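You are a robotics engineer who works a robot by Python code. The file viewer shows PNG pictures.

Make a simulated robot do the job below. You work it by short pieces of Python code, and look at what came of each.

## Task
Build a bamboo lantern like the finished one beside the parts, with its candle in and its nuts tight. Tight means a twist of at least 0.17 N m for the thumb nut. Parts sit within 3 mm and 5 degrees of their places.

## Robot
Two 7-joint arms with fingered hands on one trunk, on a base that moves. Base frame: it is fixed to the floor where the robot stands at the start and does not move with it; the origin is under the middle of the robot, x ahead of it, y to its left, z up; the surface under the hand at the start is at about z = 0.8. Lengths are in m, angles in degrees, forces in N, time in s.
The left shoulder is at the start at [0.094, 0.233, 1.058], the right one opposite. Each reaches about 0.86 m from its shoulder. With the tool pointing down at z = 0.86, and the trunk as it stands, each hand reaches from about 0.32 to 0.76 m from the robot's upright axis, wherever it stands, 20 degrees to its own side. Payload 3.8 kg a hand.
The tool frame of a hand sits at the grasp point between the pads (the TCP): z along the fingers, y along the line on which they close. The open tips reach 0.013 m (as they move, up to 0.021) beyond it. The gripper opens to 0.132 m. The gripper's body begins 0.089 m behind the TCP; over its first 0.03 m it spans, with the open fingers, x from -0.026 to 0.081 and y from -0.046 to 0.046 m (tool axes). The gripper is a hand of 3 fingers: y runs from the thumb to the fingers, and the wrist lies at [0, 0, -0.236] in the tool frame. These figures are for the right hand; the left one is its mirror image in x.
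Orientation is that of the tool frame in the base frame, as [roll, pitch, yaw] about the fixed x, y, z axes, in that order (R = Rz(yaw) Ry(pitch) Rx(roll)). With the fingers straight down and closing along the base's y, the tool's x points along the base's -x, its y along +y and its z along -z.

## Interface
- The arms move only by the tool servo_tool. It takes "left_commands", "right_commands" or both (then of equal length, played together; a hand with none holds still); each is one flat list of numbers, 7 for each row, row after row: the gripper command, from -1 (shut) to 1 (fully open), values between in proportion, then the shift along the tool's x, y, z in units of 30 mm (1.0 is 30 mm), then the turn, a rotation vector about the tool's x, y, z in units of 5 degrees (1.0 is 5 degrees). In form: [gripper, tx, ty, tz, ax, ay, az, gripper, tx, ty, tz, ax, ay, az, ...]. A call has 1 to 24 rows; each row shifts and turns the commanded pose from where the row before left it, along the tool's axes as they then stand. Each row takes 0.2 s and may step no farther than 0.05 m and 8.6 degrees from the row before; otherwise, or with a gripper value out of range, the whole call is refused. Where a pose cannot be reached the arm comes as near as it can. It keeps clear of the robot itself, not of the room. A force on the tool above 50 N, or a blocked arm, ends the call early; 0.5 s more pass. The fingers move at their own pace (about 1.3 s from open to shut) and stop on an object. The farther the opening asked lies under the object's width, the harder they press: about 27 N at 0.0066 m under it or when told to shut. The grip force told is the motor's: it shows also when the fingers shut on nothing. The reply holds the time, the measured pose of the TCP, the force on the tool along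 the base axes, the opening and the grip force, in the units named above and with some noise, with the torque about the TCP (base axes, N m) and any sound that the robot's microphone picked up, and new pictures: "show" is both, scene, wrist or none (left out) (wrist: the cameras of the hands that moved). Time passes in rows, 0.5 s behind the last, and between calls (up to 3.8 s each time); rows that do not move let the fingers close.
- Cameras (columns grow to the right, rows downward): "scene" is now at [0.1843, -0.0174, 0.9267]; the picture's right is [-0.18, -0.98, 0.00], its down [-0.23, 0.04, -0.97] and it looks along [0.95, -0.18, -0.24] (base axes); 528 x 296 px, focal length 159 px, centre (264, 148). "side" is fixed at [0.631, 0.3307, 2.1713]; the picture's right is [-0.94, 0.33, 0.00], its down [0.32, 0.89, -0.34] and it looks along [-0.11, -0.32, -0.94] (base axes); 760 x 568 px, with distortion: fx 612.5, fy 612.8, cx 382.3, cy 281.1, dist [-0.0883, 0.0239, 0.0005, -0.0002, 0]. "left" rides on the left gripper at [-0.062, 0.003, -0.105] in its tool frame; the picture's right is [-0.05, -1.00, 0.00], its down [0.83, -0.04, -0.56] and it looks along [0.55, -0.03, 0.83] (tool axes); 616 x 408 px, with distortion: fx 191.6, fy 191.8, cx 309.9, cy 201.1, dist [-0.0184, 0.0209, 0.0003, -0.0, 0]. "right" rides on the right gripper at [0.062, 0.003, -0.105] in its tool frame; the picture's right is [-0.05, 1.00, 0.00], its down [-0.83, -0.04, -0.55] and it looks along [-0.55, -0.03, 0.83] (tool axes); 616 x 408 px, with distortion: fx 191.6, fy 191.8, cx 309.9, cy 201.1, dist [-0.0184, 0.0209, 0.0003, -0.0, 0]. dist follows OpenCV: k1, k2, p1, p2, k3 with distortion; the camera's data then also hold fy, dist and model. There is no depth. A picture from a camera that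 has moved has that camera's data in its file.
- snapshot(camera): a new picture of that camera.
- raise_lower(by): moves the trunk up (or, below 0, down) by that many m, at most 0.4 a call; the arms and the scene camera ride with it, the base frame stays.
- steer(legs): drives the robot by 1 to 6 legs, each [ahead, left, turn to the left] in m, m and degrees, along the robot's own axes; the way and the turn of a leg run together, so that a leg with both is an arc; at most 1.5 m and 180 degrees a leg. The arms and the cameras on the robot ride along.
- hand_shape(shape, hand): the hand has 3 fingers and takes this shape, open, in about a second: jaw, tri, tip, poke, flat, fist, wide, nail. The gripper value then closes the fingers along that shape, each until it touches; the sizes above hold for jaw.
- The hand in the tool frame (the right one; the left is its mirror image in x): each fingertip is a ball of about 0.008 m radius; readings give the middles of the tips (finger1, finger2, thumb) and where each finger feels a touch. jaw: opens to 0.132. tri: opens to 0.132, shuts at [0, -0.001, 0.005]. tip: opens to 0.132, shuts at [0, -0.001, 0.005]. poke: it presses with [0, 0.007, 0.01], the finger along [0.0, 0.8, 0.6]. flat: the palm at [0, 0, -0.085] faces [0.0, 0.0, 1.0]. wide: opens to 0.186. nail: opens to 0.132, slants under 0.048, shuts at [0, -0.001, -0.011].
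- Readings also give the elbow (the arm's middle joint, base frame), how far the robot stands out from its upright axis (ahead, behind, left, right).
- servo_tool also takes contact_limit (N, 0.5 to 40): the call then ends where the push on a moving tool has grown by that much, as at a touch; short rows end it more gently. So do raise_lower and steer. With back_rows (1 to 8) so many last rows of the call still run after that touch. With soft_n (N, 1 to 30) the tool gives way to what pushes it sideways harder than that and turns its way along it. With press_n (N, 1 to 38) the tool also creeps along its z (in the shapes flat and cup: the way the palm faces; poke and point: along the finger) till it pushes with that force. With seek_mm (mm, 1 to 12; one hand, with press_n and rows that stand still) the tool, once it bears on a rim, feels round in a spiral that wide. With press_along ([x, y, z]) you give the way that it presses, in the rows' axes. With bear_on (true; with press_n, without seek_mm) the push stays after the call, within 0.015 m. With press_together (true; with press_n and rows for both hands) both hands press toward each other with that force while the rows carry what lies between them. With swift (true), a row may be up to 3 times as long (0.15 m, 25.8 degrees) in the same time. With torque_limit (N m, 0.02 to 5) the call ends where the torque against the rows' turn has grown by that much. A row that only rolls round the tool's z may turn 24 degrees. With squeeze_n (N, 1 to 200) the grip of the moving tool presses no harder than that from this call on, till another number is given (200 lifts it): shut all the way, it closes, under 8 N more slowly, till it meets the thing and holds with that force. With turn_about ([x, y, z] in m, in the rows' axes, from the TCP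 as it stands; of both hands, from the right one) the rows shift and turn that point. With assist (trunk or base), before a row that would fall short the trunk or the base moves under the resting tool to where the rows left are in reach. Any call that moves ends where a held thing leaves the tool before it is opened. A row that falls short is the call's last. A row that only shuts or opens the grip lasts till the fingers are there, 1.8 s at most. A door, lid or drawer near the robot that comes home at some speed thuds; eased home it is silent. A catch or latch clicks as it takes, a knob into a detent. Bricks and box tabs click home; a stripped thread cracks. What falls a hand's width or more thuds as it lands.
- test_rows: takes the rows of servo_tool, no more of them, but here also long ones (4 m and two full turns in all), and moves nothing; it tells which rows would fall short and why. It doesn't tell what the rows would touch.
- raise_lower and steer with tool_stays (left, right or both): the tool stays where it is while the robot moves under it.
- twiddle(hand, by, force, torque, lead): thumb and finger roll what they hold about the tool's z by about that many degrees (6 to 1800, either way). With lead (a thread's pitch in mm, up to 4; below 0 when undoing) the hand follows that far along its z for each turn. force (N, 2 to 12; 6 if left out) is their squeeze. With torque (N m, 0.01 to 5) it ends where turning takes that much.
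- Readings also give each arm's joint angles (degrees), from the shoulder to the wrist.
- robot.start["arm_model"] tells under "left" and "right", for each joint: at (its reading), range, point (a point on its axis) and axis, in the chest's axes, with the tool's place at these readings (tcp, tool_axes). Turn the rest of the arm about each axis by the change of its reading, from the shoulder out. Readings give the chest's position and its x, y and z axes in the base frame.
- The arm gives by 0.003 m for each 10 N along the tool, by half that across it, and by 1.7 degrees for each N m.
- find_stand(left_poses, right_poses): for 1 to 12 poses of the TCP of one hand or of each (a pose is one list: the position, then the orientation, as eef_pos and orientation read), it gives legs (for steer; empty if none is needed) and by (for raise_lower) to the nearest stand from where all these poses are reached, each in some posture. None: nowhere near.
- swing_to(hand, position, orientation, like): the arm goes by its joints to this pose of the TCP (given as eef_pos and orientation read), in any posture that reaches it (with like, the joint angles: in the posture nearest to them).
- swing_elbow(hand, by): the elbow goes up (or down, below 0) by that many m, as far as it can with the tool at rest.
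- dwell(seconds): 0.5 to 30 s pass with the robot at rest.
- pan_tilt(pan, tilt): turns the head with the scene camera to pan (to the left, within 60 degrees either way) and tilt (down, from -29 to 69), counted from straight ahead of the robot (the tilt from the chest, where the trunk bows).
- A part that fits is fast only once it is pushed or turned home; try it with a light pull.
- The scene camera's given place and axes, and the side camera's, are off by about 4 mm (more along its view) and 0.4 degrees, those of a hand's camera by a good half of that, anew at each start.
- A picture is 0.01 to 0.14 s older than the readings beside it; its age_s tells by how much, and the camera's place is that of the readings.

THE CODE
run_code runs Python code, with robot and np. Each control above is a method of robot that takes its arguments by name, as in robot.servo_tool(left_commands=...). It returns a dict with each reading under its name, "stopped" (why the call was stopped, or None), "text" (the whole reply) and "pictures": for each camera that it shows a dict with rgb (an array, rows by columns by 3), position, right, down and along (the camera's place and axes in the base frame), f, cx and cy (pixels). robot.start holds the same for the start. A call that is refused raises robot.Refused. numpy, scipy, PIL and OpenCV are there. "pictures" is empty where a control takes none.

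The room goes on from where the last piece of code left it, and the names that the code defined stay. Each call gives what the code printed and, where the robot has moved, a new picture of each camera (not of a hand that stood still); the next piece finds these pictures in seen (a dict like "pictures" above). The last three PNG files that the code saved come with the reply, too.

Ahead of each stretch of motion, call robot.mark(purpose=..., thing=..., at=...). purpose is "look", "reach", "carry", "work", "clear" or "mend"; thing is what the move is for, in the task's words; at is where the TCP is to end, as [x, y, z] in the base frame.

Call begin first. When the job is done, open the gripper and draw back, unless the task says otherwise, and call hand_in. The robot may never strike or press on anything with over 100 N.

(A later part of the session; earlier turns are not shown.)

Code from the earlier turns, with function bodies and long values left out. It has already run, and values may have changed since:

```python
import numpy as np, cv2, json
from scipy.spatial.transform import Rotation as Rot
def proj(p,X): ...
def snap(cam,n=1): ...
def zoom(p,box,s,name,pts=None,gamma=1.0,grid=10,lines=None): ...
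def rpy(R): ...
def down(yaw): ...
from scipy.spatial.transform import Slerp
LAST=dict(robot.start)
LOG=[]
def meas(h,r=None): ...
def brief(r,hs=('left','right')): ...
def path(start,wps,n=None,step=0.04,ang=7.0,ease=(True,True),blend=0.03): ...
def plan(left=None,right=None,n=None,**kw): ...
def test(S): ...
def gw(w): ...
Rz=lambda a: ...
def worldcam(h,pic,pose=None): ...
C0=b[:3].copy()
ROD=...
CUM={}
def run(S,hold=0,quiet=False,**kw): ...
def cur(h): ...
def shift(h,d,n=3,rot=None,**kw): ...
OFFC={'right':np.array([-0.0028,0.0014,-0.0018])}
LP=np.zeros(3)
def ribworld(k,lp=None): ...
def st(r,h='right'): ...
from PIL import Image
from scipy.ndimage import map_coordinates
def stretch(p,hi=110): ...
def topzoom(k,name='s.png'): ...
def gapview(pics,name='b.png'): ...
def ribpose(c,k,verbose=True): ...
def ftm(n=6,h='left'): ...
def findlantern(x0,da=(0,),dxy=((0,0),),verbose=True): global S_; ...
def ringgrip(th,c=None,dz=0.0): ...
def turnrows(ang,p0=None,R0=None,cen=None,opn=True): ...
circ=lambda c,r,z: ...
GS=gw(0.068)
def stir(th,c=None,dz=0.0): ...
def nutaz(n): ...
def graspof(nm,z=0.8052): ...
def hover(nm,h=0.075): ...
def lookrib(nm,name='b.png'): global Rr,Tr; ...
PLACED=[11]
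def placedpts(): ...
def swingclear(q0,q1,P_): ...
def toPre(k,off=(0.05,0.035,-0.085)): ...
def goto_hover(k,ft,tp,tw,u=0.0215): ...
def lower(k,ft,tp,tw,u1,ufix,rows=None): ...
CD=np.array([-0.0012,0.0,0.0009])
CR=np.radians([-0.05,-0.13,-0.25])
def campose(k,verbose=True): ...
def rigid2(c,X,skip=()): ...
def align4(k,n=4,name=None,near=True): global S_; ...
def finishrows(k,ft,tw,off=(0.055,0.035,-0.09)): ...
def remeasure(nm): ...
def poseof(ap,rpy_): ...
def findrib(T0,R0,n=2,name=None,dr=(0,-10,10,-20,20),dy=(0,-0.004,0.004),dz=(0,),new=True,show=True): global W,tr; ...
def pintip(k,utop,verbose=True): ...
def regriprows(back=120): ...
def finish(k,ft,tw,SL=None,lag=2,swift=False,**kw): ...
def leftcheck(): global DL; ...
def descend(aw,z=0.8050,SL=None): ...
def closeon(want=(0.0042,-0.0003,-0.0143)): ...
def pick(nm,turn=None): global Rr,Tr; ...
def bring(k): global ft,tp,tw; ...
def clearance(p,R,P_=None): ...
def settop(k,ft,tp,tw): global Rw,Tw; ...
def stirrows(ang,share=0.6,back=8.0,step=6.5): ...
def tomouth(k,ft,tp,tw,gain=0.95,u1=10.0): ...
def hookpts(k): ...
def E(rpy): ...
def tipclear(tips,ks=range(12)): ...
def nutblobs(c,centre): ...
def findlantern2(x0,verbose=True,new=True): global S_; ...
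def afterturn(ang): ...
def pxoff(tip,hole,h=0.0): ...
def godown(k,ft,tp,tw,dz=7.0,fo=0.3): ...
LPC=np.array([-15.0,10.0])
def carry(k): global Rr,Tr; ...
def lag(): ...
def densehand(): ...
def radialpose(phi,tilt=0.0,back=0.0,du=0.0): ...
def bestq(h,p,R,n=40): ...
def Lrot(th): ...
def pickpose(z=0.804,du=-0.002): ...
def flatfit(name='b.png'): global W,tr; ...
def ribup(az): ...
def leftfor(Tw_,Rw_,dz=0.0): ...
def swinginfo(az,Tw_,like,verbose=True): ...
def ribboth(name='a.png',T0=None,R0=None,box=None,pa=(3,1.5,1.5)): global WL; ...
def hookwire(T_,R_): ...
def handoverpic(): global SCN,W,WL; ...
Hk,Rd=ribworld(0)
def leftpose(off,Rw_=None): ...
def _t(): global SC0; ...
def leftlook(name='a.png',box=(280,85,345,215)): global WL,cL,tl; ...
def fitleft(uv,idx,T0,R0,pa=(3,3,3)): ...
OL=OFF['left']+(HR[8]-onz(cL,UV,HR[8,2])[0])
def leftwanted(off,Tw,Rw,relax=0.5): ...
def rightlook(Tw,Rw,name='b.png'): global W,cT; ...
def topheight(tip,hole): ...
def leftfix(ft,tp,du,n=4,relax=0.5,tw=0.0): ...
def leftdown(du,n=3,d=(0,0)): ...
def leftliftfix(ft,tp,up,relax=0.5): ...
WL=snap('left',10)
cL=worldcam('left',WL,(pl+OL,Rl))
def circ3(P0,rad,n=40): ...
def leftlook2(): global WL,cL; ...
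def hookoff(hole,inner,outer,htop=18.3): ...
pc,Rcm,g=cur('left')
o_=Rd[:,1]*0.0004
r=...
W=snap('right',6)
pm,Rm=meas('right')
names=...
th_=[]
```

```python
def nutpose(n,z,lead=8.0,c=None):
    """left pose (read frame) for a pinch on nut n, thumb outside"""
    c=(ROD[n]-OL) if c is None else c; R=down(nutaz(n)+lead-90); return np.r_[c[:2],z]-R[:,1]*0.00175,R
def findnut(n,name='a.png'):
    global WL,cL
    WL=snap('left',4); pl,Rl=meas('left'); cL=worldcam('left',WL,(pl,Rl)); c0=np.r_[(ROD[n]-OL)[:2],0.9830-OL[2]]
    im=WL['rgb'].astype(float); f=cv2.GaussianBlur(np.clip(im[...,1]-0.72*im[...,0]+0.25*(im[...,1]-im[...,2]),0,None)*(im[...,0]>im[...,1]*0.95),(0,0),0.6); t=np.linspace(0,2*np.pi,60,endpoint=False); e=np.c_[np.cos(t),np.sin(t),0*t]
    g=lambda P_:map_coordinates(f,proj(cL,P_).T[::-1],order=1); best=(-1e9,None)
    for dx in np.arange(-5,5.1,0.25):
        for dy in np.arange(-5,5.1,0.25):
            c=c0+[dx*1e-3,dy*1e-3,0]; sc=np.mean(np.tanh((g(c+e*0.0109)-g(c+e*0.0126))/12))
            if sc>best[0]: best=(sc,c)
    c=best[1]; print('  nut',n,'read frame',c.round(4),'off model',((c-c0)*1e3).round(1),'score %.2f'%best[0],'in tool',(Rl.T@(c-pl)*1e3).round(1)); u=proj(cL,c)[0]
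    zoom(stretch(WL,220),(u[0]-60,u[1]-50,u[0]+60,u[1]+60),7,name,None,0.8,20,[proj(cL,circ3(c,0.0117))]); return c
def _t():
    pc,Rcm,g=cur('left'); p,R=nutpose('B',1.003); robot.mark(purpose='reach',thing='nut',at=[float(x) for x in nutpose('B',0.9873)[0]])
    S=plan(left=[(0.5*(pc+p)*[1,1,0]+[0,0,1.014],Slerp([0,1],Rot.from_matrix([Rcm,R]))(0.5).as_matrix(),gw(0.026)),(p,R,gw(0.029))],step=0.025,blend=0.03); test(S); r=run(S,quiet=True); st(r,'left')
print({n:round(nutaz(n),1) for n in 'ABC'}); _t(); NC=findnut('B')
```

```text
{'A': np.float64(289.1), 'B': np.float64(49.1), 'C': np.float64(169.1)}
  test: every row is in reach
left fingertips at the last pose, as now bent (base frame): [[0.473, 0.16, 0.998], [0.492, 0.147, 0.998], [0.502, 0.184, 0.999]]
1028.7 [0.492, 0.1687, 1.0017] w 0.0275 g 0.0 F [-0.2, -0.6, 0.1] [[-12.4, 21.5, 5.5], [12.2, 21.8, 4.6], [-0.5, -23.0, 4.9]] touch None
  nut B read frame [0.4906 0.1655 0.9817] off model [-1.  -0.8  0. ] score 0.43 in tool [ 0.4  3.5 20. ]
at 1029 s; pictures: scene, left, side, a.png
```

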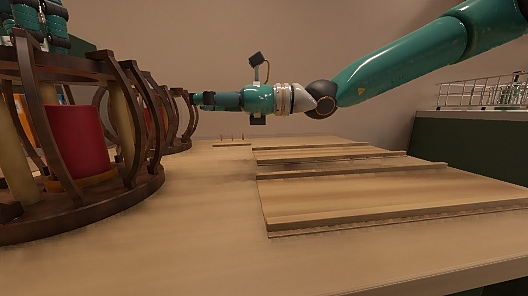

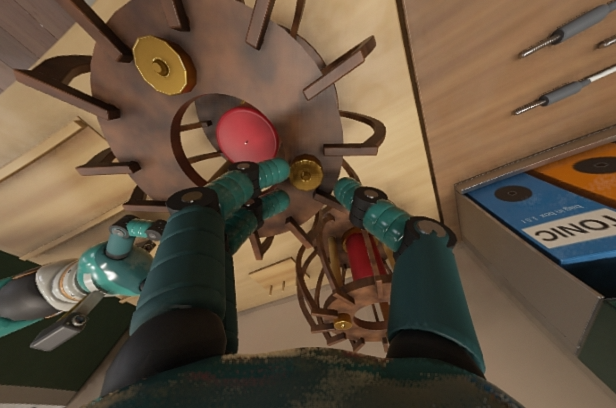

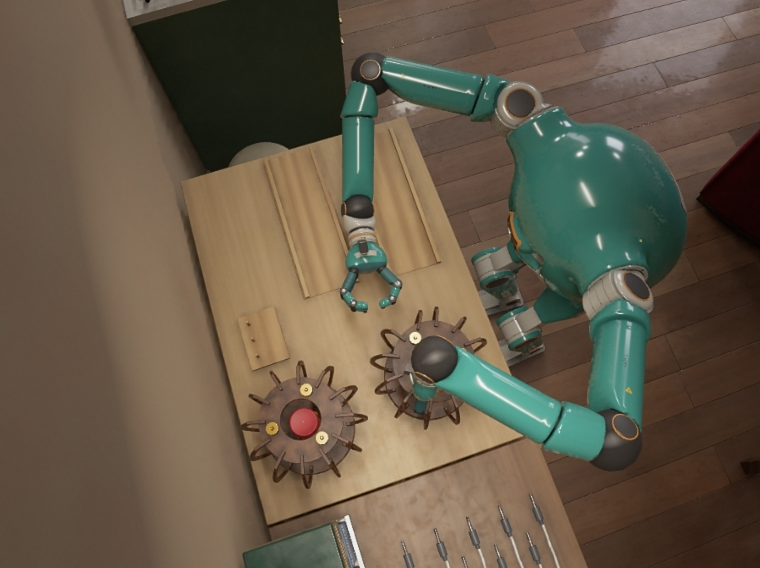

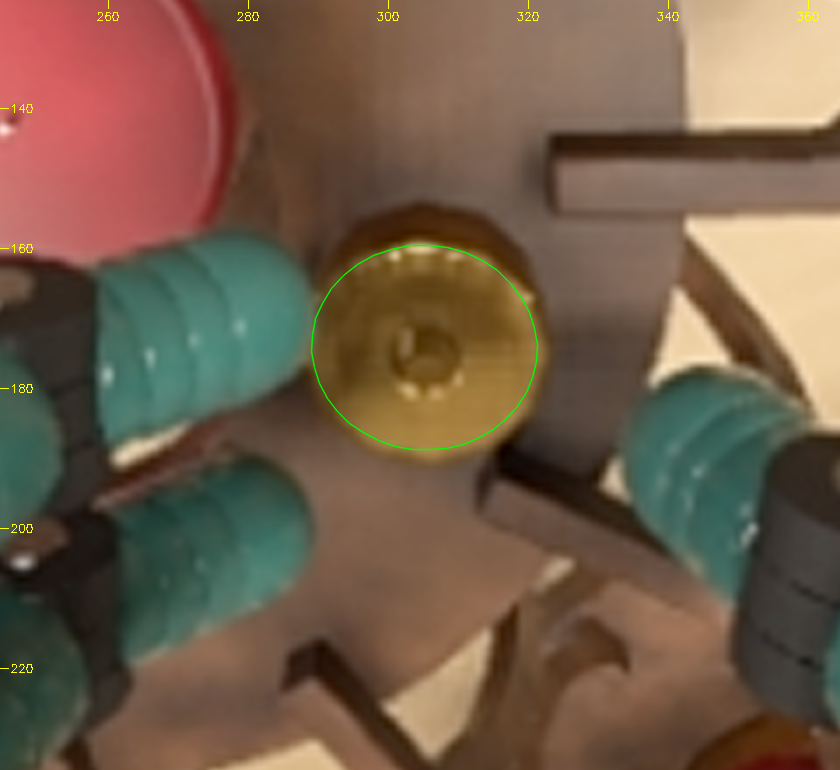

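```python
def pinchnut(c,dx=0.0007,z=0.9877):
    global NAX
    pl,Rl=meas('left'); pc,Rcm,g=cur('left'); c=c+Rl[:,0]*dx; p=np.r_[c[:2],z]-Rcm[:,1]*0.0016+0.4*(pc-pl)*[1,1,0]
    S=[(np.r_[p[:2],pc[2]-0.003],Rcm,g),(np.r_[p[:2],0.5*(pc[2]+z)-0.002],Rcm,g),(p+[0,0,0.002],Rcm,g),(p,Rcm,g)]
    r=run({'left':S},quiet=True,contact_limit=3); st(r,'left')
    if r['stopped']: CUM.pop('left',None); print(r['stopped']); return r
    assert r['left_touch'] is None if 'left_touch' in r else True
    r=run({'left':[(p,Rcm,gw(0.021)),(p,Rcm,gw(0.015)),(p,Rcm,gw(0.008)),(p,Rcm,gw(0.008))]},squeeze_n=22,quiet=True); st(r,'left'); print('  T',r['left_torque']); NAX=p+Rcm[:,1]*0.0016; return r
r=pinchnut(NC)
WL=snap('left',3); W=snap('right',4); Image.fromarray(np.hstack([zoom(stretch(WL,220),(260,135,370,230),7,None,None,0.8,20),zoom(stretch(W,200),(225,62,295,122.5),11,None,None,0.8,10)[:665]])).save('a.png')
```

```text
1030.1 [0.4918, 0.1666, 0.9873] w 0.0281 g 0.1 F [0.4, -0.5, 0.9] [[-12.4, 21.5, 5.5], [12.2, 21.8, 4.6], [-0.5, -23.0, 4.9]] touch None
1031.6 [0.4916, 0.167, 0.9872] w 0.016 g 20.8 F [-0.9, 1.4, 0.8] [[-11.7, 16.2, 5.4], [12.1, 13.4, 4.1], [1.0, -12.8, 2.8]] touch [[-7.0, 13.7, 9.3], [8.7, 9.2, 3.5], [0.1, -7.7, 2.0]]
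  T [0.0, 0.04, -0.04]
Traceback (most recent call last):
  File "code375", line 10, in <module>
    WL=snap('left',3); W=snap('right',4); Image.fromarray(np.hstack([zoom(stretch(WL,220),(260,135,370,230),7,None,None,0.8,20),zoom(stretch(W,200),(225,62,295,122.5),11,None,None,0.8,10)[:665]])).save('a.png')
                                                          ~~~~~~~~~^^^^^^^^^^^^^^^^^^^^^^^^^^^^^^^^^^^^^^^^^^^^^^^^^^^^^^^^^^^^^^^^^^^^^^^^^^^^^^^^^^^^^^^^^^^^^^^^^^^^^^^^^^^^^^^^^^^^^^^^^^^^^^^^
ValueError: all the input array dimensions except for the concatenation axis must match exactly, but along dimension 0, the array at index 0 has size 665 and the array at index 1 has size 660
at 1032 s; pictures: scene, left, side
```

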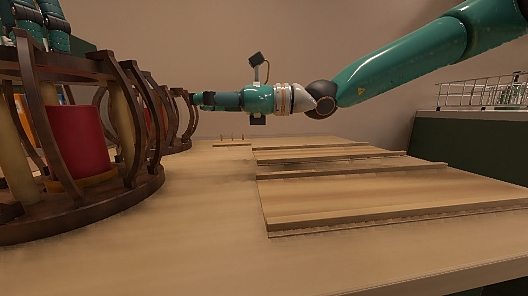

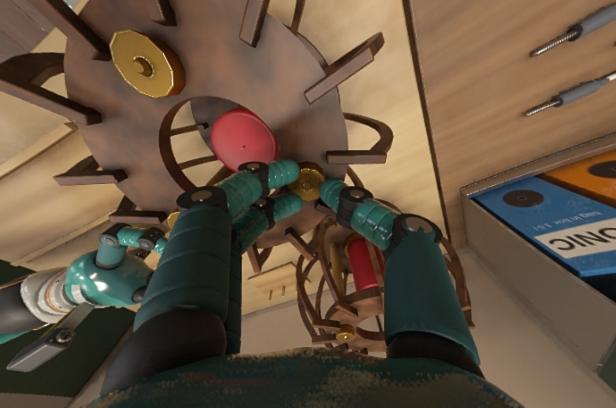

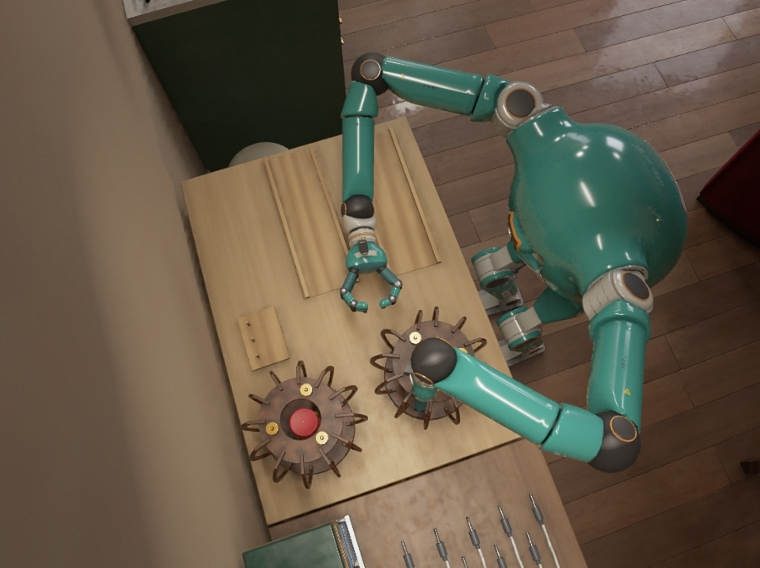

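```python
def twistnut(a=6.0,lim=0.26):
    pc,Rcm,g=cur('left'); n=int(np.ceil(a/1.5)); S=[(NAX*[1,1,0]+[0,0,pc[2]]+Rz(-a*(i+1)/n)@((pc-NAX)*[1,1,0]),Rz(-a*(i+1)/n)@Rcm,g) for i in range(n)]; y0=rpy(meas('left')[1])[2]
    r=run({'left':S},quiet=True,torque_limit=lim)
    if r['stopped']: CUM.pop('left',None)
    st(r,'left'); print('  turned %.1f'%(y0-rpy(meas('left')[1])[2]),'T',r['left_torque'],r['stopped'],[l for l in r['text'].split('\n') if 'sound' in l or 'heard' in l]); return r
def nutpic():
    global WL
    WL=snap('left',3); return zoom(stretch(WL,220),(260,135,370,230),7,None,None,0.8,20)
robot.mark(purpose='work',thing='nut',at=[float(x) for x in cur('left')[0]]); a_=nutpic(); r=twistnut(6.0,0.28); b_=nutpic(); Image.fromarray(np.hstack([a_,b_])).save('a.png')
```

```text
1032.7 [0.4916, 0.1666, 0.9876] w 0.0152 g 21.5 F [1.5, 1.4, 1.5] [[-11.7, 16.2, 5.4], [12.5, 11.9, 3.4], [1.0, -12.8, 2.8]] touch [[-7.5, 13.8, 10.3], [7.5, 8.6, 4.9], [0.3, -9.0, 3.9]]
  turned 5.6 T [-0.06, 0.1, 0.16] None []
at 1033 s; pictures: scene, left, side, a.png
```

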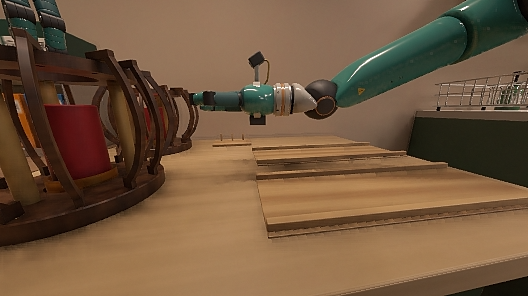

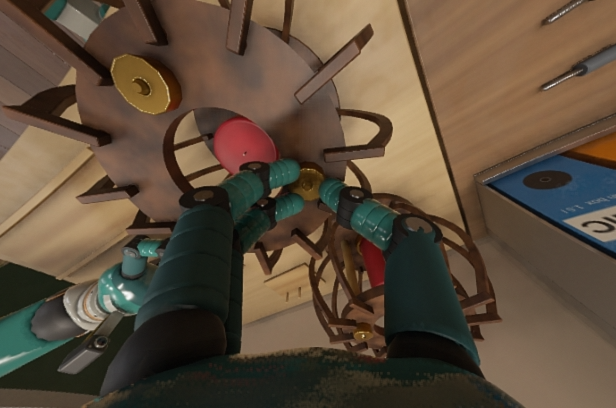

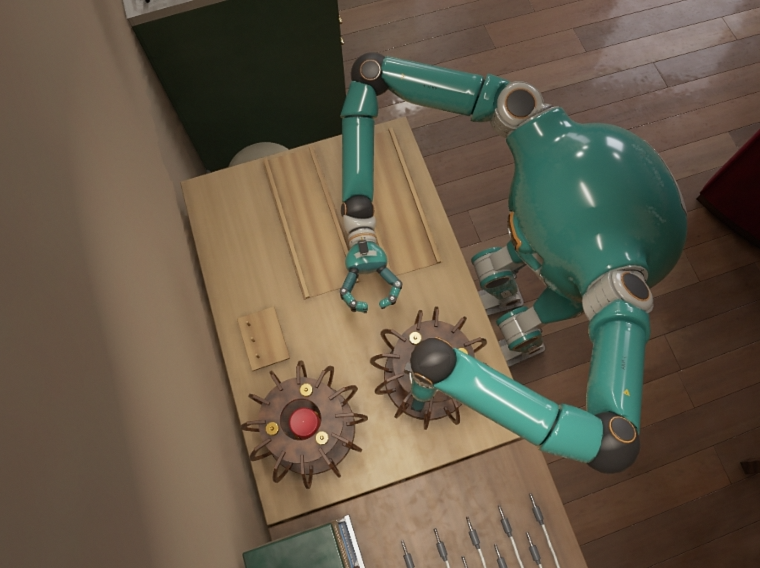

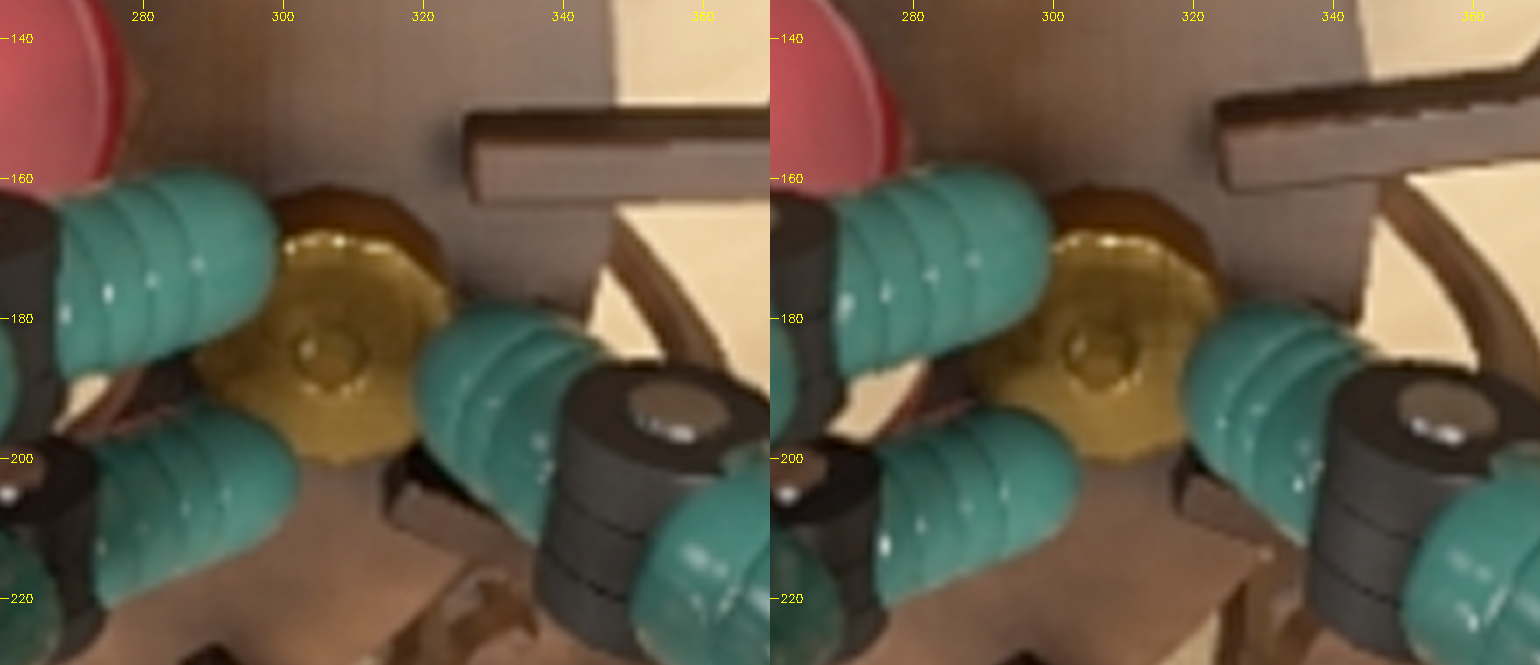

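```python
def tightenL(goal=0.245,room=20.0):
    ims=[nutpic()]; used=0
    while used<room-1.9:
        T0=LAST['left_torque'][2]; a=min(room-used,9.0 if T0<0.19 else 6.0 if T0<0.225 else 4.0); r=twistnut(a,max(0.08,0.34-max(T0,0))); used+=a; ims.append(nutpic())
        if r['left_torque'][2]>=goal or r['stopped'] or np.linalg.norm(r['left_ft_force'])>8 or r['left_gripper_width']<0.011: break
    ims=[cv2.resize(i,None,fx=0.6,fy=0.6,interpolation=cv2.INTER_AREA) for i in ims[-4:]]; Image.fromarray(np.hstack(ims)).save('a.png'); print('used',used); return r
r=tightenL(0.25,20); x_=findlantern2(LP)
```

```text
1034.8 [0.4922, 0.1667, 0.9893] w 0.0143 g 22.2 F [2.3, -0.8, 2.8] [[-11.7, 16.2, 5.4], [12.5, 11.9, 3.4], [1.0, -12.8, 2.8]] touch [[-8.0, 13.9, 9.4], [6.4, 9.3, 7.6], [-0.1, -8.3, 4.1]]
  turned 8.5 T [-0.01, 0.01, 0.23] None []
1035.6 [0.493, 0.1651, 0.9882] w 0.0139 g 22.1 F [4.7, -1.2, 2.1] [[-11.7, 15.0, 6.2], [11.9, 10.1, 4.0], [1.0, -12.8, 2.8]] touch [[-9.1, 13.8, 8.1], [6.3, 7.9, 5.7], [-1.8, -9.1, 4.5]]
  turned 4.4 T [0.06, -0.02, 0.03] None []
1036.9 [0.4913, 0.1642, 0.9908] w 0.0125 g 17.4 F [2.1, -4.1, 8.4] [[-11.7, 15.0, 6.2], [12.2, 7.8, 3.4], [0.0, -8.0, 0.3]] touch [[-9.2, 13.2, 6.8], [7.0, 5.6, 10.3], [-2.8, -9.2, 9.0]]
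  turned 7.2 T [-0.01, -0.17, 0.22] None []
used 20.0
lantern [-13.57   7.87 288.58] nuts [0] [[0.0, 0.0]] holes 0 []
at 1037 s; pictures: scene, right, left, side, a.png
```

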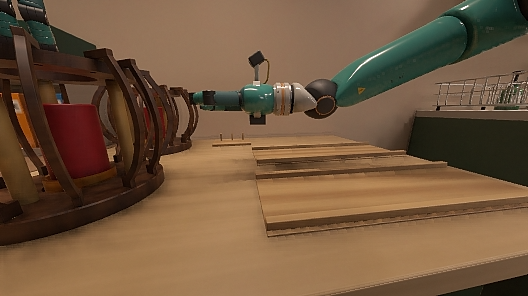

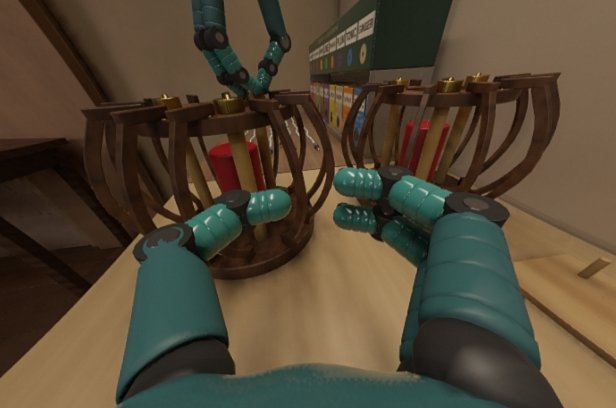

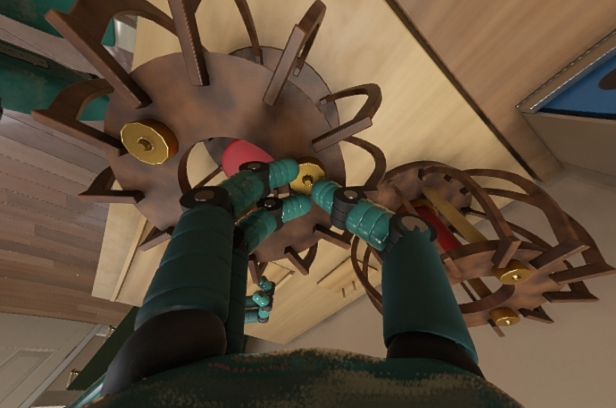

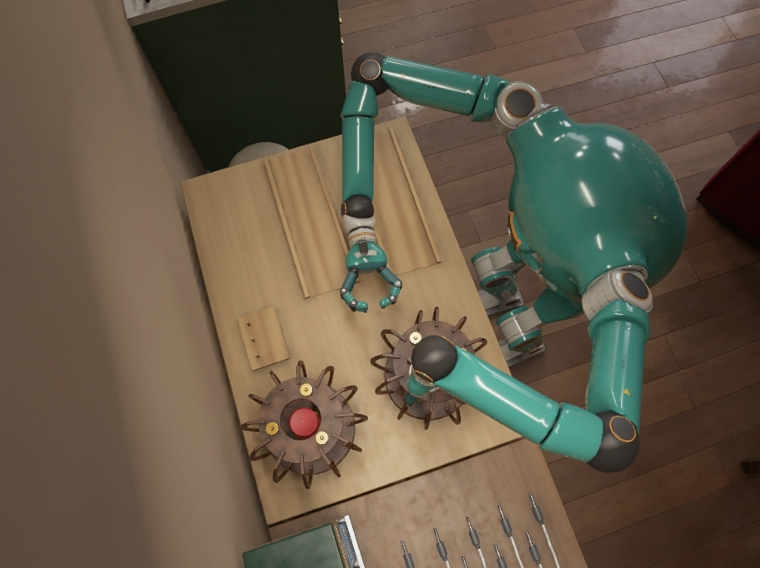

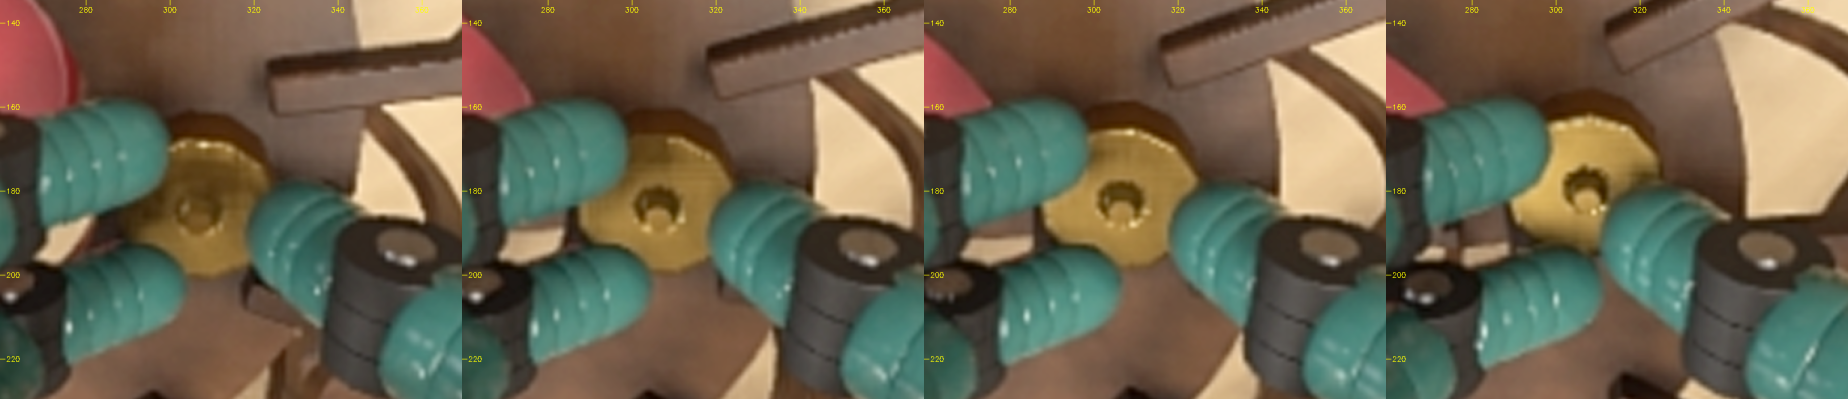

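```python
cB0=dict(cL); NCB0=NC.copy(); pc,Rcm,g=cur('left'); p_,R_=nutpose('B',1.020,lead=14.0,c=NC); robot.mark(purpose='mend',thing='nut',at=[float(x) for x in p_])
S=[(pc+[0,0,0.002],Rcm,gw(0.018)),(pc+[0,0,0.004],Rcm,gw(0.027))]+path((pc+[0,0,0.004],Rcm,gw(0.027)),[(pc+[0,0,0.016],Rcm,gw(0.03)),(p_,R_,gw(0.05))],step=0.015,ang=8)
r=run({'left':S},quiet=True); st(r,'left'); NC=findnut('B',None)
def nutpatch(c,P0,az,s=24,half=16):
    g=np.arange(-half,half,1/s); X,Y=np.meshgrid(g,-g); e1=Rz(az)@[0,-1,0]; e2=Rz(az)@[1,0,0]
    U=proj(c,P0+(X.reshape(-1,1)*e1+Y.reshape(-1,1)*e2)*1e-3).astype(np.float32); im=cv2.remap(stretch(c,200)['rgb'] if isinstance(stretch(c,200),dict) else stretch(c,200),U[:,0].reshape(X.shape),U[:,1].reshape(X.shape),cv2.INTER_CUBIC); im=np.ascontiguousarray(im)
    for a in range(0,360,10):
        d=np.array([np.sin(np.radians(a)),-np.cos(np.radians(a))]); cv2.line(im,tuple((half*s+d*s*14.2).astype(int).tolist()),tuple((half*s+d*s*(15.8 if a%30==0 else 15)).astype(int).tolist()),(0,255,255),1)
    return im
Image.fromarray(np.hstack([nutpatch(cB0,NCB0,nutaz('B')),nutpatch(cL,NC,nutaz('B'))])).save('a.png')
for i in (99,100,101,138,139,140,141,183,186,188,189): print(i,LOG[i]['right_ft_force'],LOG[i]['right_torque'],LOG[i].get('right_touch'))
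```

```text
1039.2 [0.4897, 0.1687, 1.0194] w 0.0477 g 0.0 F [0.1, -0.5, -0.5] [[-12.2, 32.4, 4.9], [11.1, 33.5, 5.5], [0.0, -33.9, 5.1]] touch None
  nut B read frame [0.4898 0.1668 0.9817] off model [-1.7  0.5  0. ] score 0.62 in tool [ 0.9  1.8 37.7]
99 [-0.3, -0.1, 0.5] [-0.04, 0.05, 0.11] [[0.0072, 0.0056, -0.0051], [-0.0067, 0.0099, -0.0045], [-0.0012, -0.0135, -0.0115]]
100 [0.1, -2.8, -0.6] [-0.08, 0.04, 0.23] [[0.008, 0.0034, -0.0054], [-0.0064, 0.0105, -0.0025], [-0.0005, -0.0141, -0.0117]]
101 [-0.5, -0.5, 0.0] [-0.1, 0.07, 0.24] [[0.0071, 0.0049, -0.0063], [-0.0069, 0.0098, -0.0031], [0.0006, -0.0134, -0.0113]]
138 [4.6, 1.0, 0.1] [-0.05, 0.03, 0.17] [[0.0073, 0.0081, -0.0049], [-0.0077, 0.0103, -0.005], [-0.0013, -0.0123, -0.0089]]
139 [4.5, -0.6, -0.3] [-0.03, 0.05, 0.19] [[0.0075, 0.007, -0.0047], [-0.0075, 0.0096, -0.0049], [-0.0017, -0.0135, -0.0084]]
140 [5.7, -2.8, 1.1] [-0.11, 0.03, 0.23] [[0.0068, 0.0066, -0.0045], [-0.0062, 0.0108, -0.0049], [-0.0002, -0.0116, -0.011]]
141 [5.6, -2.9, 1.9] [-0.1, 0.03, 0.27] [[0.0068, 0.006, -0.0054], [-0.0068, 0.0109, -0.0056], [0.0004, -0.0118, -0.0114]]
183 [1.1, 1.6, 0.1] [-0.04, -0.03, 0.15] [[0.0077, 0.0084, -0.0048], [-0.0082, 0.0111, -0.0059], [-0.0029, -0.0121, -0.0078]]
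186 [2.2, 1.3, -0.2] [0.0, -0.06, 0.18] [[0.0069, 0.0074, -0.0051], [-0.0072, 0.0117, -0.0072], [-0.0006, -0.0114, -0.0117]]
188 [4.1, 2.4, 0.1] [-0.04, -0.05, 0.22] [[0.0075, 0.0056, -0.0059], [-0.0079, 0.012, -0.0066], [0.0003, -0.0104, -0.0121]]
189 [4.6, 3.3, -0.5] [-0.04, -0.06, 0.26] [[0.0063, 0.0057, -0.0052], [-0.0078, 0.0123, -0.0059], [-0.0006, -0.0113, -0.0122]]
at 1039 s; pictures: scene, right, left, side, a.png
```

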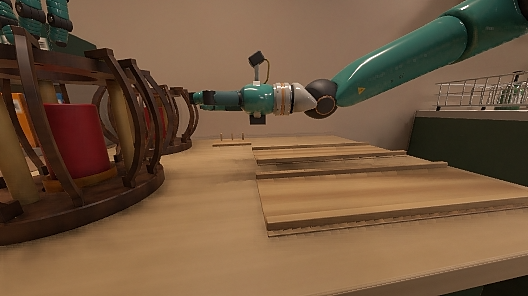

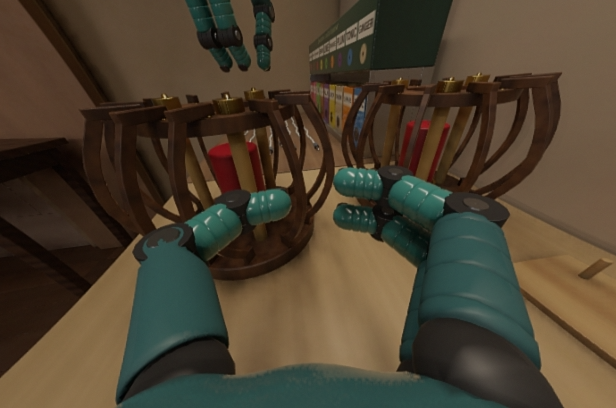

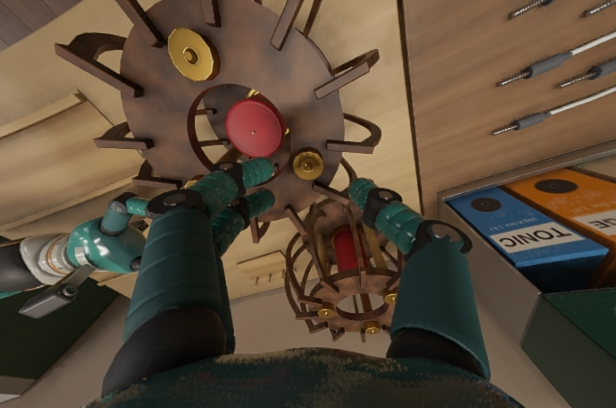

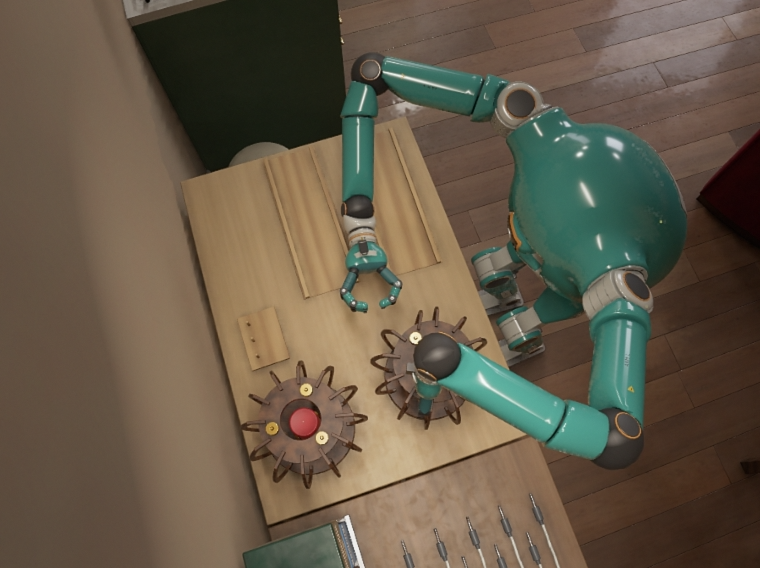

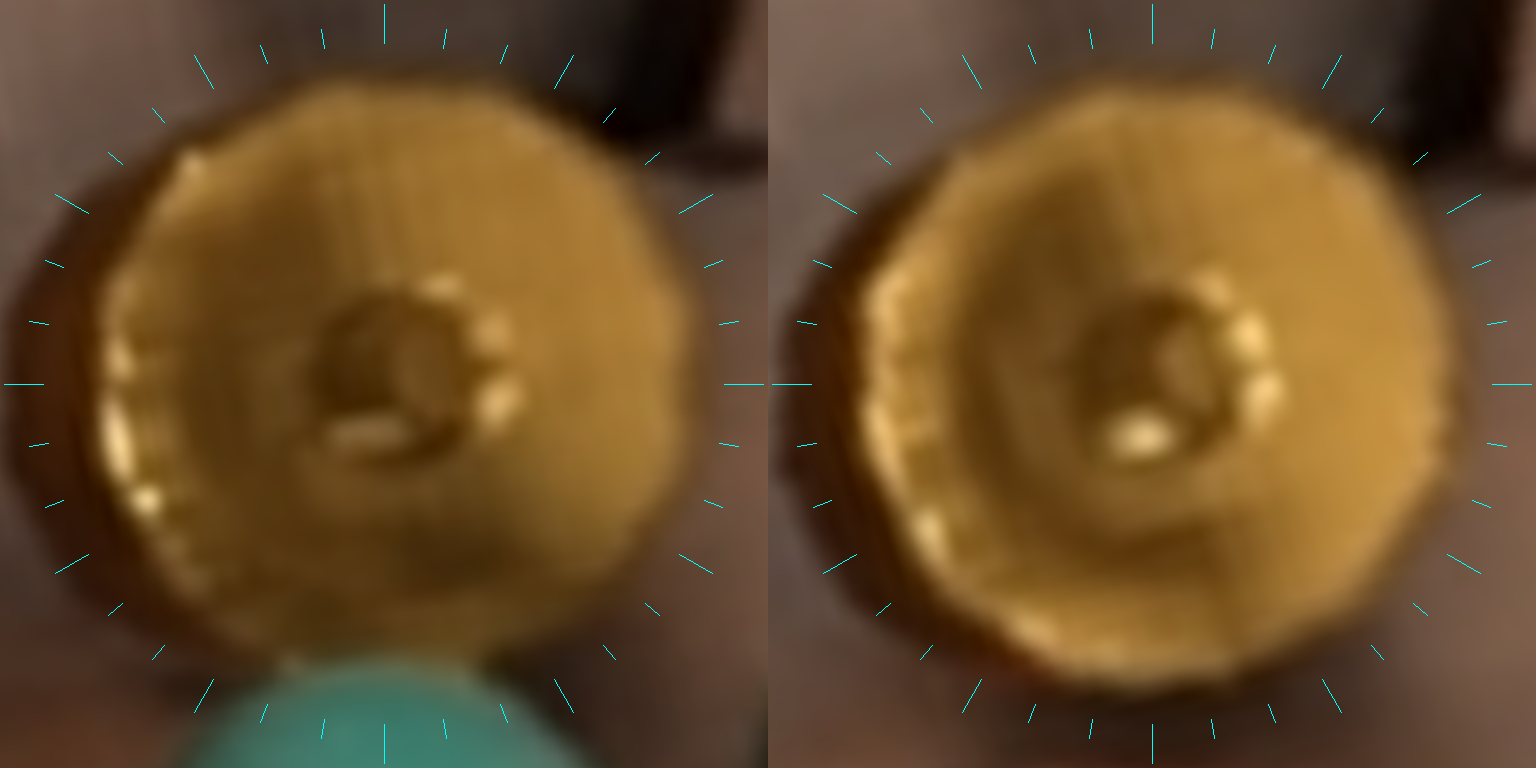

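```python
import inspect
def _t():
    s=snap('side',3); Image.fromarray(s['rgb']).resize((1520,1136),Image.BICUBIC).save('a.png')
    s=snap('scene',3); Image.fromarray(s['rgb']).resize((1584,888),Image.BICUBIC).save('b.png')
    s=snap('left',3); Image.fromarray(s['rgb']).resize((1232,816),Image.BICUBIC).save('c.png')
    brief(LAST)
    print(LP,C0,ROD,LPC,GS,OL,OFFC)
_t()
```

```text
t 1039.2 stopped: None
  left [0.4897, 0.1687, 1.0194] [-179.8, -0.1, -27.0] F [0.1, -0.5, -0.5] T [0.01, 0.05, 0.01] w 0.0477 g 0.0 q [151.5, 80.9, -100.2, 101.0, -61.4, 95.1, 111.7]
  right [0.5266, -0.0226, 0.9372] [71.2, -89.8, -171.4] F [0.3, 0.3, -0.3] T [0.01, 0.03, 0.0] w 0.0219 g 0.0 q [111.0, 64.8, -97.9, 109.3, -116.7, -27.0, -69.6]
  | left joints allow a turn about the tool's z of: [290.0, -60.0]
[-14.3241   8.3247 288.5374] [0.4508 0.1223 0.8235] {'A': array([0.4697, 0.0696, 0.9893]), 'B': array([0.487 , 0.1651, 0.9893]), 'C': array([0.3957, 0.1323, 0.9893])} [-15.  10.] 0.030303030303030276 [-0.0046 -0.0012  0.0013] {'right': array([-0.003 , -0.0016,  0.0007]), 'left': array([-0.0025, -0.002 ,  0.0008])}
at 1039 s; pictures: a.png, b.png, c.png
```

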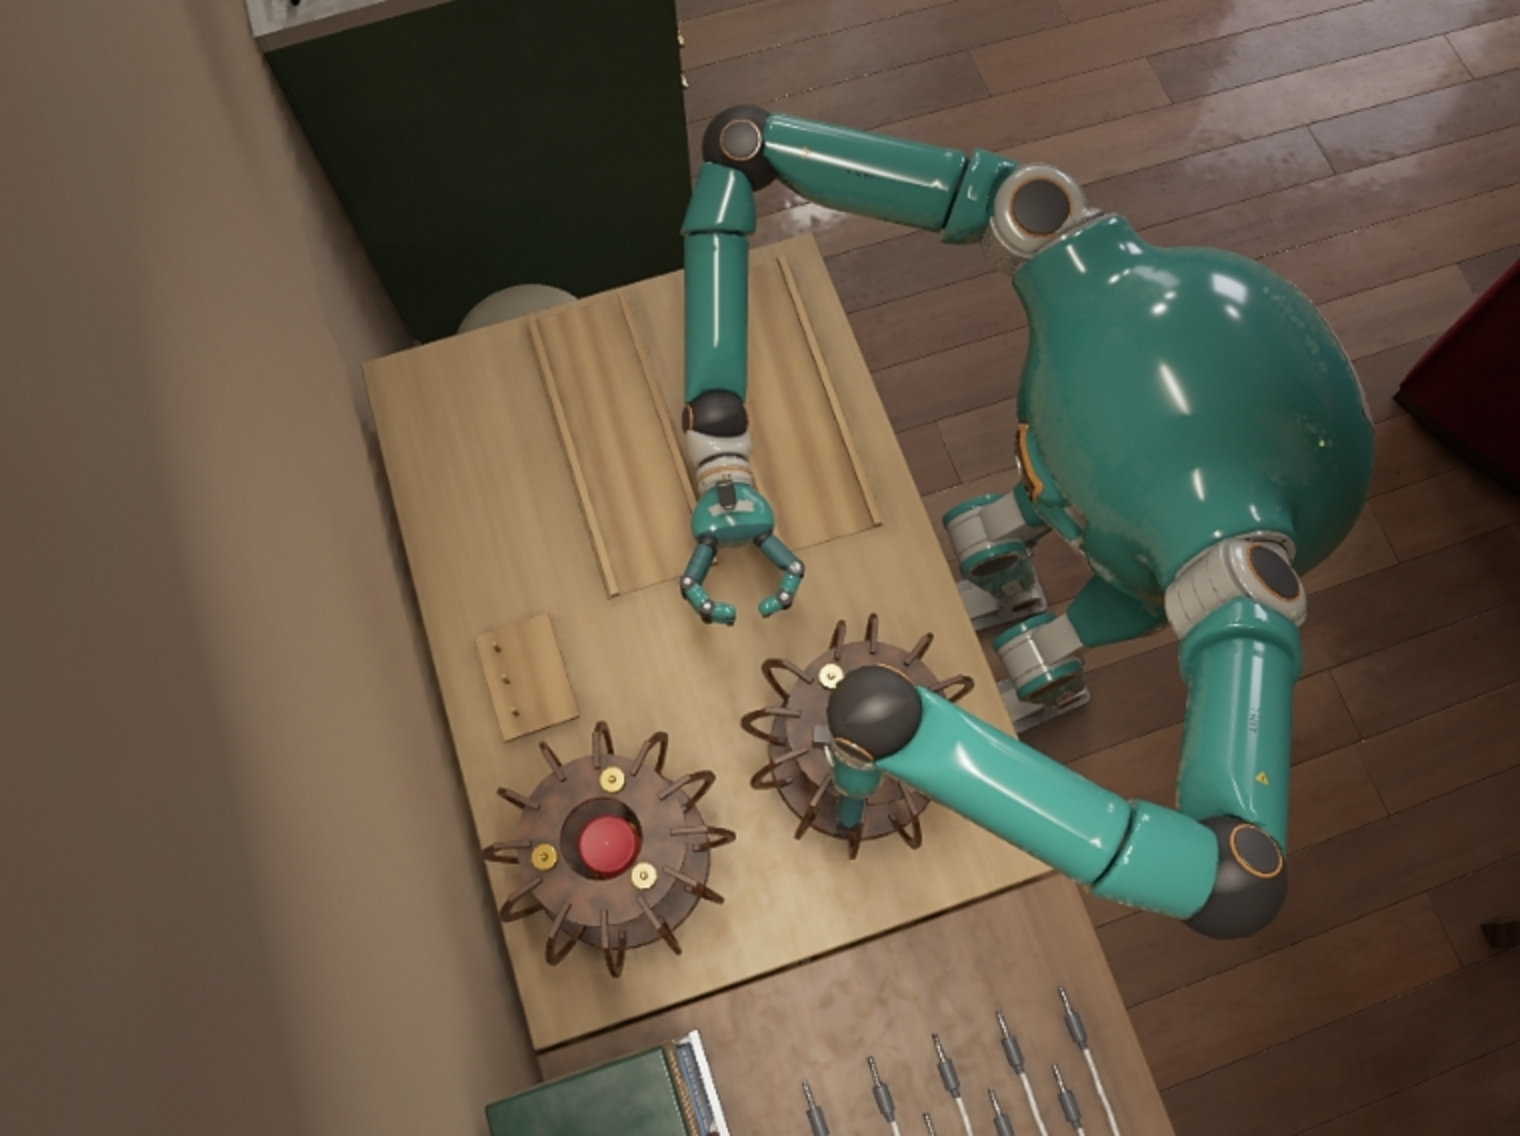

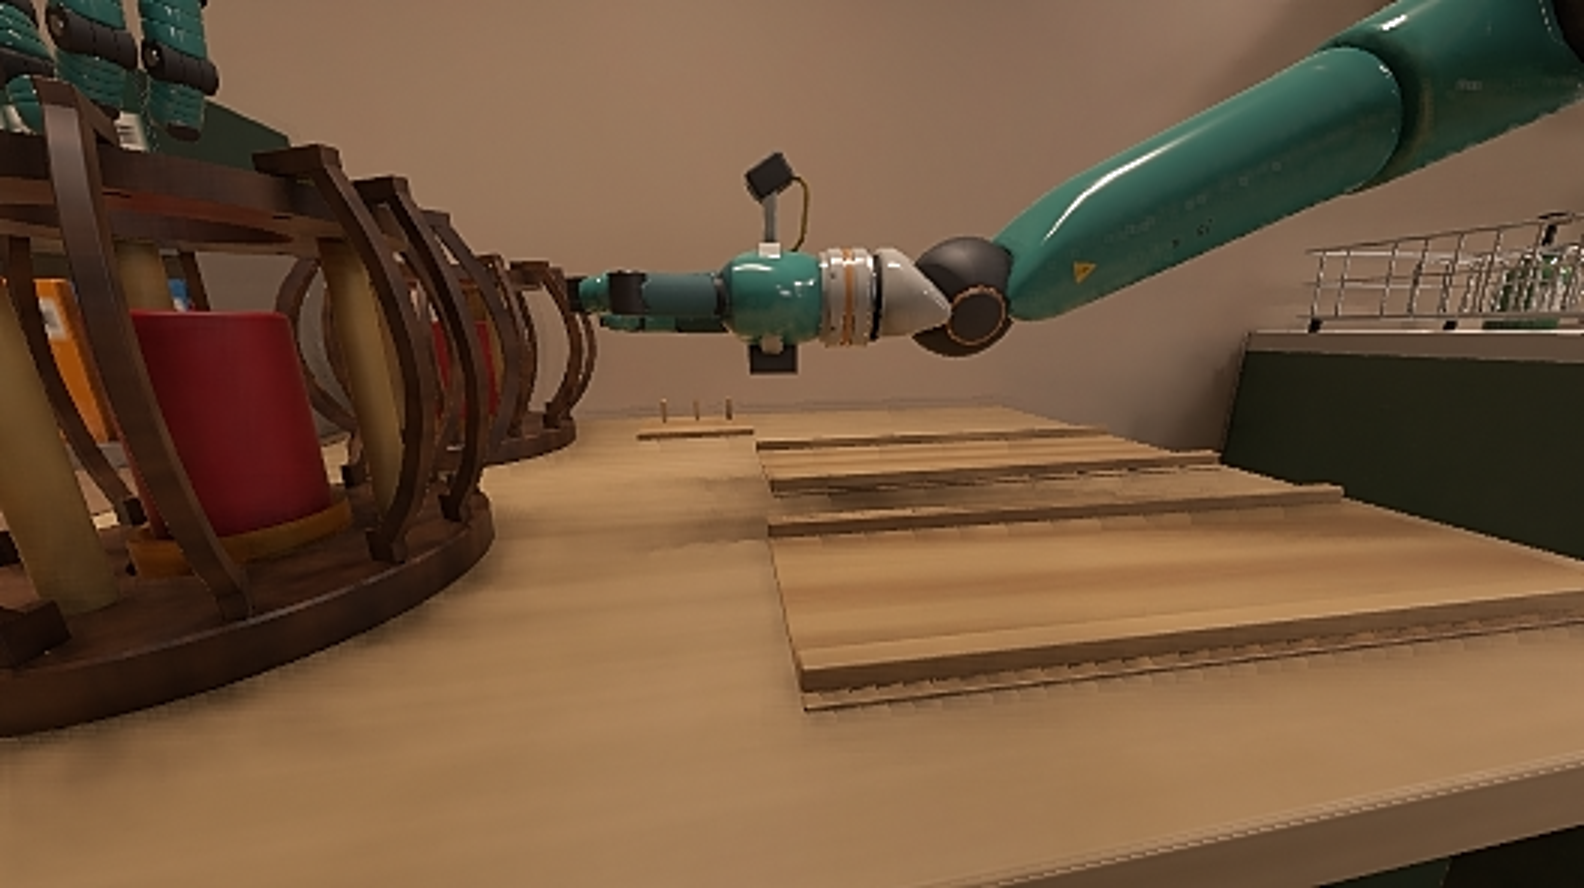

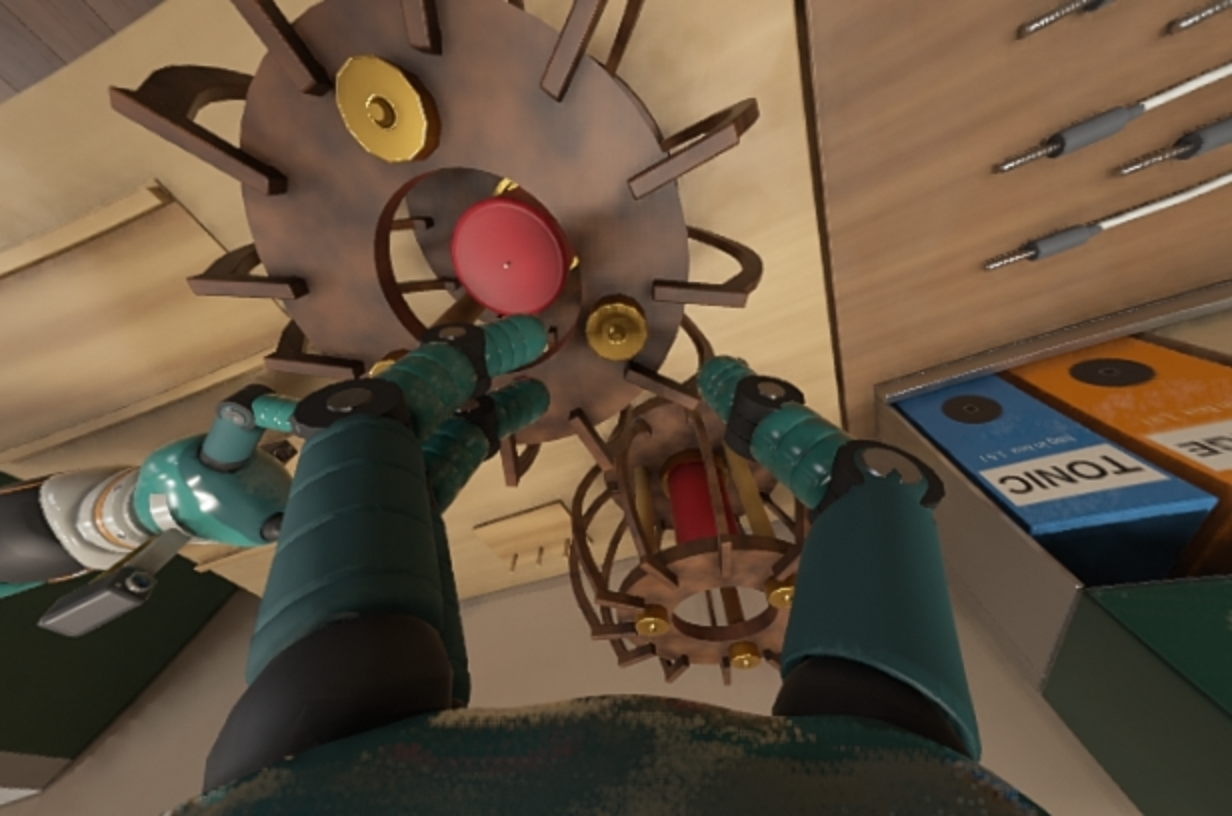

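```python
def _t():
    for i,r in enumerate(LOG):
        if 'left_torque' not in r: continue
        t=r['left_torque'][2]; w=r['left_gripper_width']; g=r['left_finger_force']; p=r['left_eef_pos']
        if 0.96<p[2]<0.995 and g>3 and abs(t)>0.08 and w<0.04:
            print(i,r['clock'],p,'yaw',r['left_orientation'][2],'Tz',t,'F',r['left_ft_force'],'w',w,'g',g,r.get('left_shape'),r['stopped'] and r['stopped'][:40], 'pics' if r.get('pictures') else '')
    print('--- stir loads')
    out=[]
    for i,r in enumerate(LOG):
        if 'left_torque' not in r: continue
        t=r['left_torque'][2]; w=r['left_gripper_width']; p=r['left_eef_pos']
        if 0.96<p[2]<0.995 and w>0.05 and abs(t)>0.1: out.append((r['clock'],t,r['left_ft_force']))
    for o in out: print(o)
_t()
```

```text
451 1032.7 [0.4916, 0.1666, 0.9876] yaw -38.4 Tz 0.16 F [1.5, 1.4, 1.5] w 0.0152 g 21.5 jaw None 
452 1034.8 [0.4922, 0.1667, 0.9893] yaw -46.9 Tz 0.23 F [2.3, -0.8, 2.8] w 0.0143 g 22.2 jaw None 
454 1036.9 [0.4913, 0.1642, 0.9908] yaw -58.5 Tz 0.22 F [2.1, -4.1, 8.4] w 0.0125 g 17.4 jaw None 
--- stir loads
(744.7, -0.44, [-0.5, 0.3, 2.8])
at 1039 s; pictures: none, as the robot has not moved
```

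```python
def _t():
    for i,r in enumerate(LOG):
        for h in ('right','left'):
            if h+'_torque' not in r: continue
            t=r[h+'_torque'][2]; w=r[h+'_gripper_width']; g=r[h+'_finger_force']; p=r[h+'_eef_pos']; o=r[h+'_orientation']
            if 0.95<p[2]<1.0 and abs(abs(o[0])-180)<12 and abs(o[1])<12 and abs(t)>0.07 and r['clock']<520:
                print(i,h,r['clock'],p,'yaw',o[2],'Tz',t,'F',r[h+'_ft_force'],'w',w,'g',g,r.get(h+'_shape'),r['stopped'] and r['stopped'][:40], 'pics' if r.get('pictures') else '')
_t()
```

```text
91 right 275.8 [0.4362, 0.1643, 0.9727] yaw -136.3 Tz 0.08 F [-2.5, 0.5, 0.2] w 0.0135 g 18.4 nail None 
99 right 328.3 [0.4261, 0.1793, 0.9731] yaw -50.5 Tz 0.11 F [-0.3, -0.1, 0.5] w 0.0127 g 17.6 nail stopped in row 21 (right hand): the torq 
100 right 330.3 [0.4257, 0.179, 0.9733] yaw -60.1 Tz 0.23 F [0.1, -2.8, -0.6] w 0.012 g 18.0 nail None 
101 right 331.3 [0.4255, 0.1784, 0.9742] yaw -64.2 Tz 0.24 F [-0.5, -0.5, 0.0] w 0.0121 g 18.0 nail None 
134 right 402.9 [0.5074, 0.1242, 0.974] yaw -47.9 Tz -0.08 F [-0.1, -2.7, 2.3] w 0.0103 g 7.5 nail stopped in row 12 (right hand): the torq 
138 right 415.9 [0.5026, 0.1248, 0.9741] yaw 6.2 Tz 0.17 F [4.6, 1.0, 0.1] w 0.0144 g 19.9 nail None 
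139 right 418.1 [0.5038, 0.124, 0.9729] yaw -3.5 Tz 0.19 F [4.5, -0.6, -0.3] w 0.0136 g 20.1 nail None 
140 right 419.8 [0.5041, 0.1236, 0.9725] yaw -9.4 Tz 0.23 F [5.7, -2.8, 1.1] w 0.0137 g 20.2 nail None 
141 right 423.2 [0.5034, 0.1244, 0.9735] yaw -13.5 Tz 0.27 F [5.6, -2.9, 1.9] w 0.0138 g 19.9 nail None
at 1039 s; pictures: none, as the robot has not moved
```

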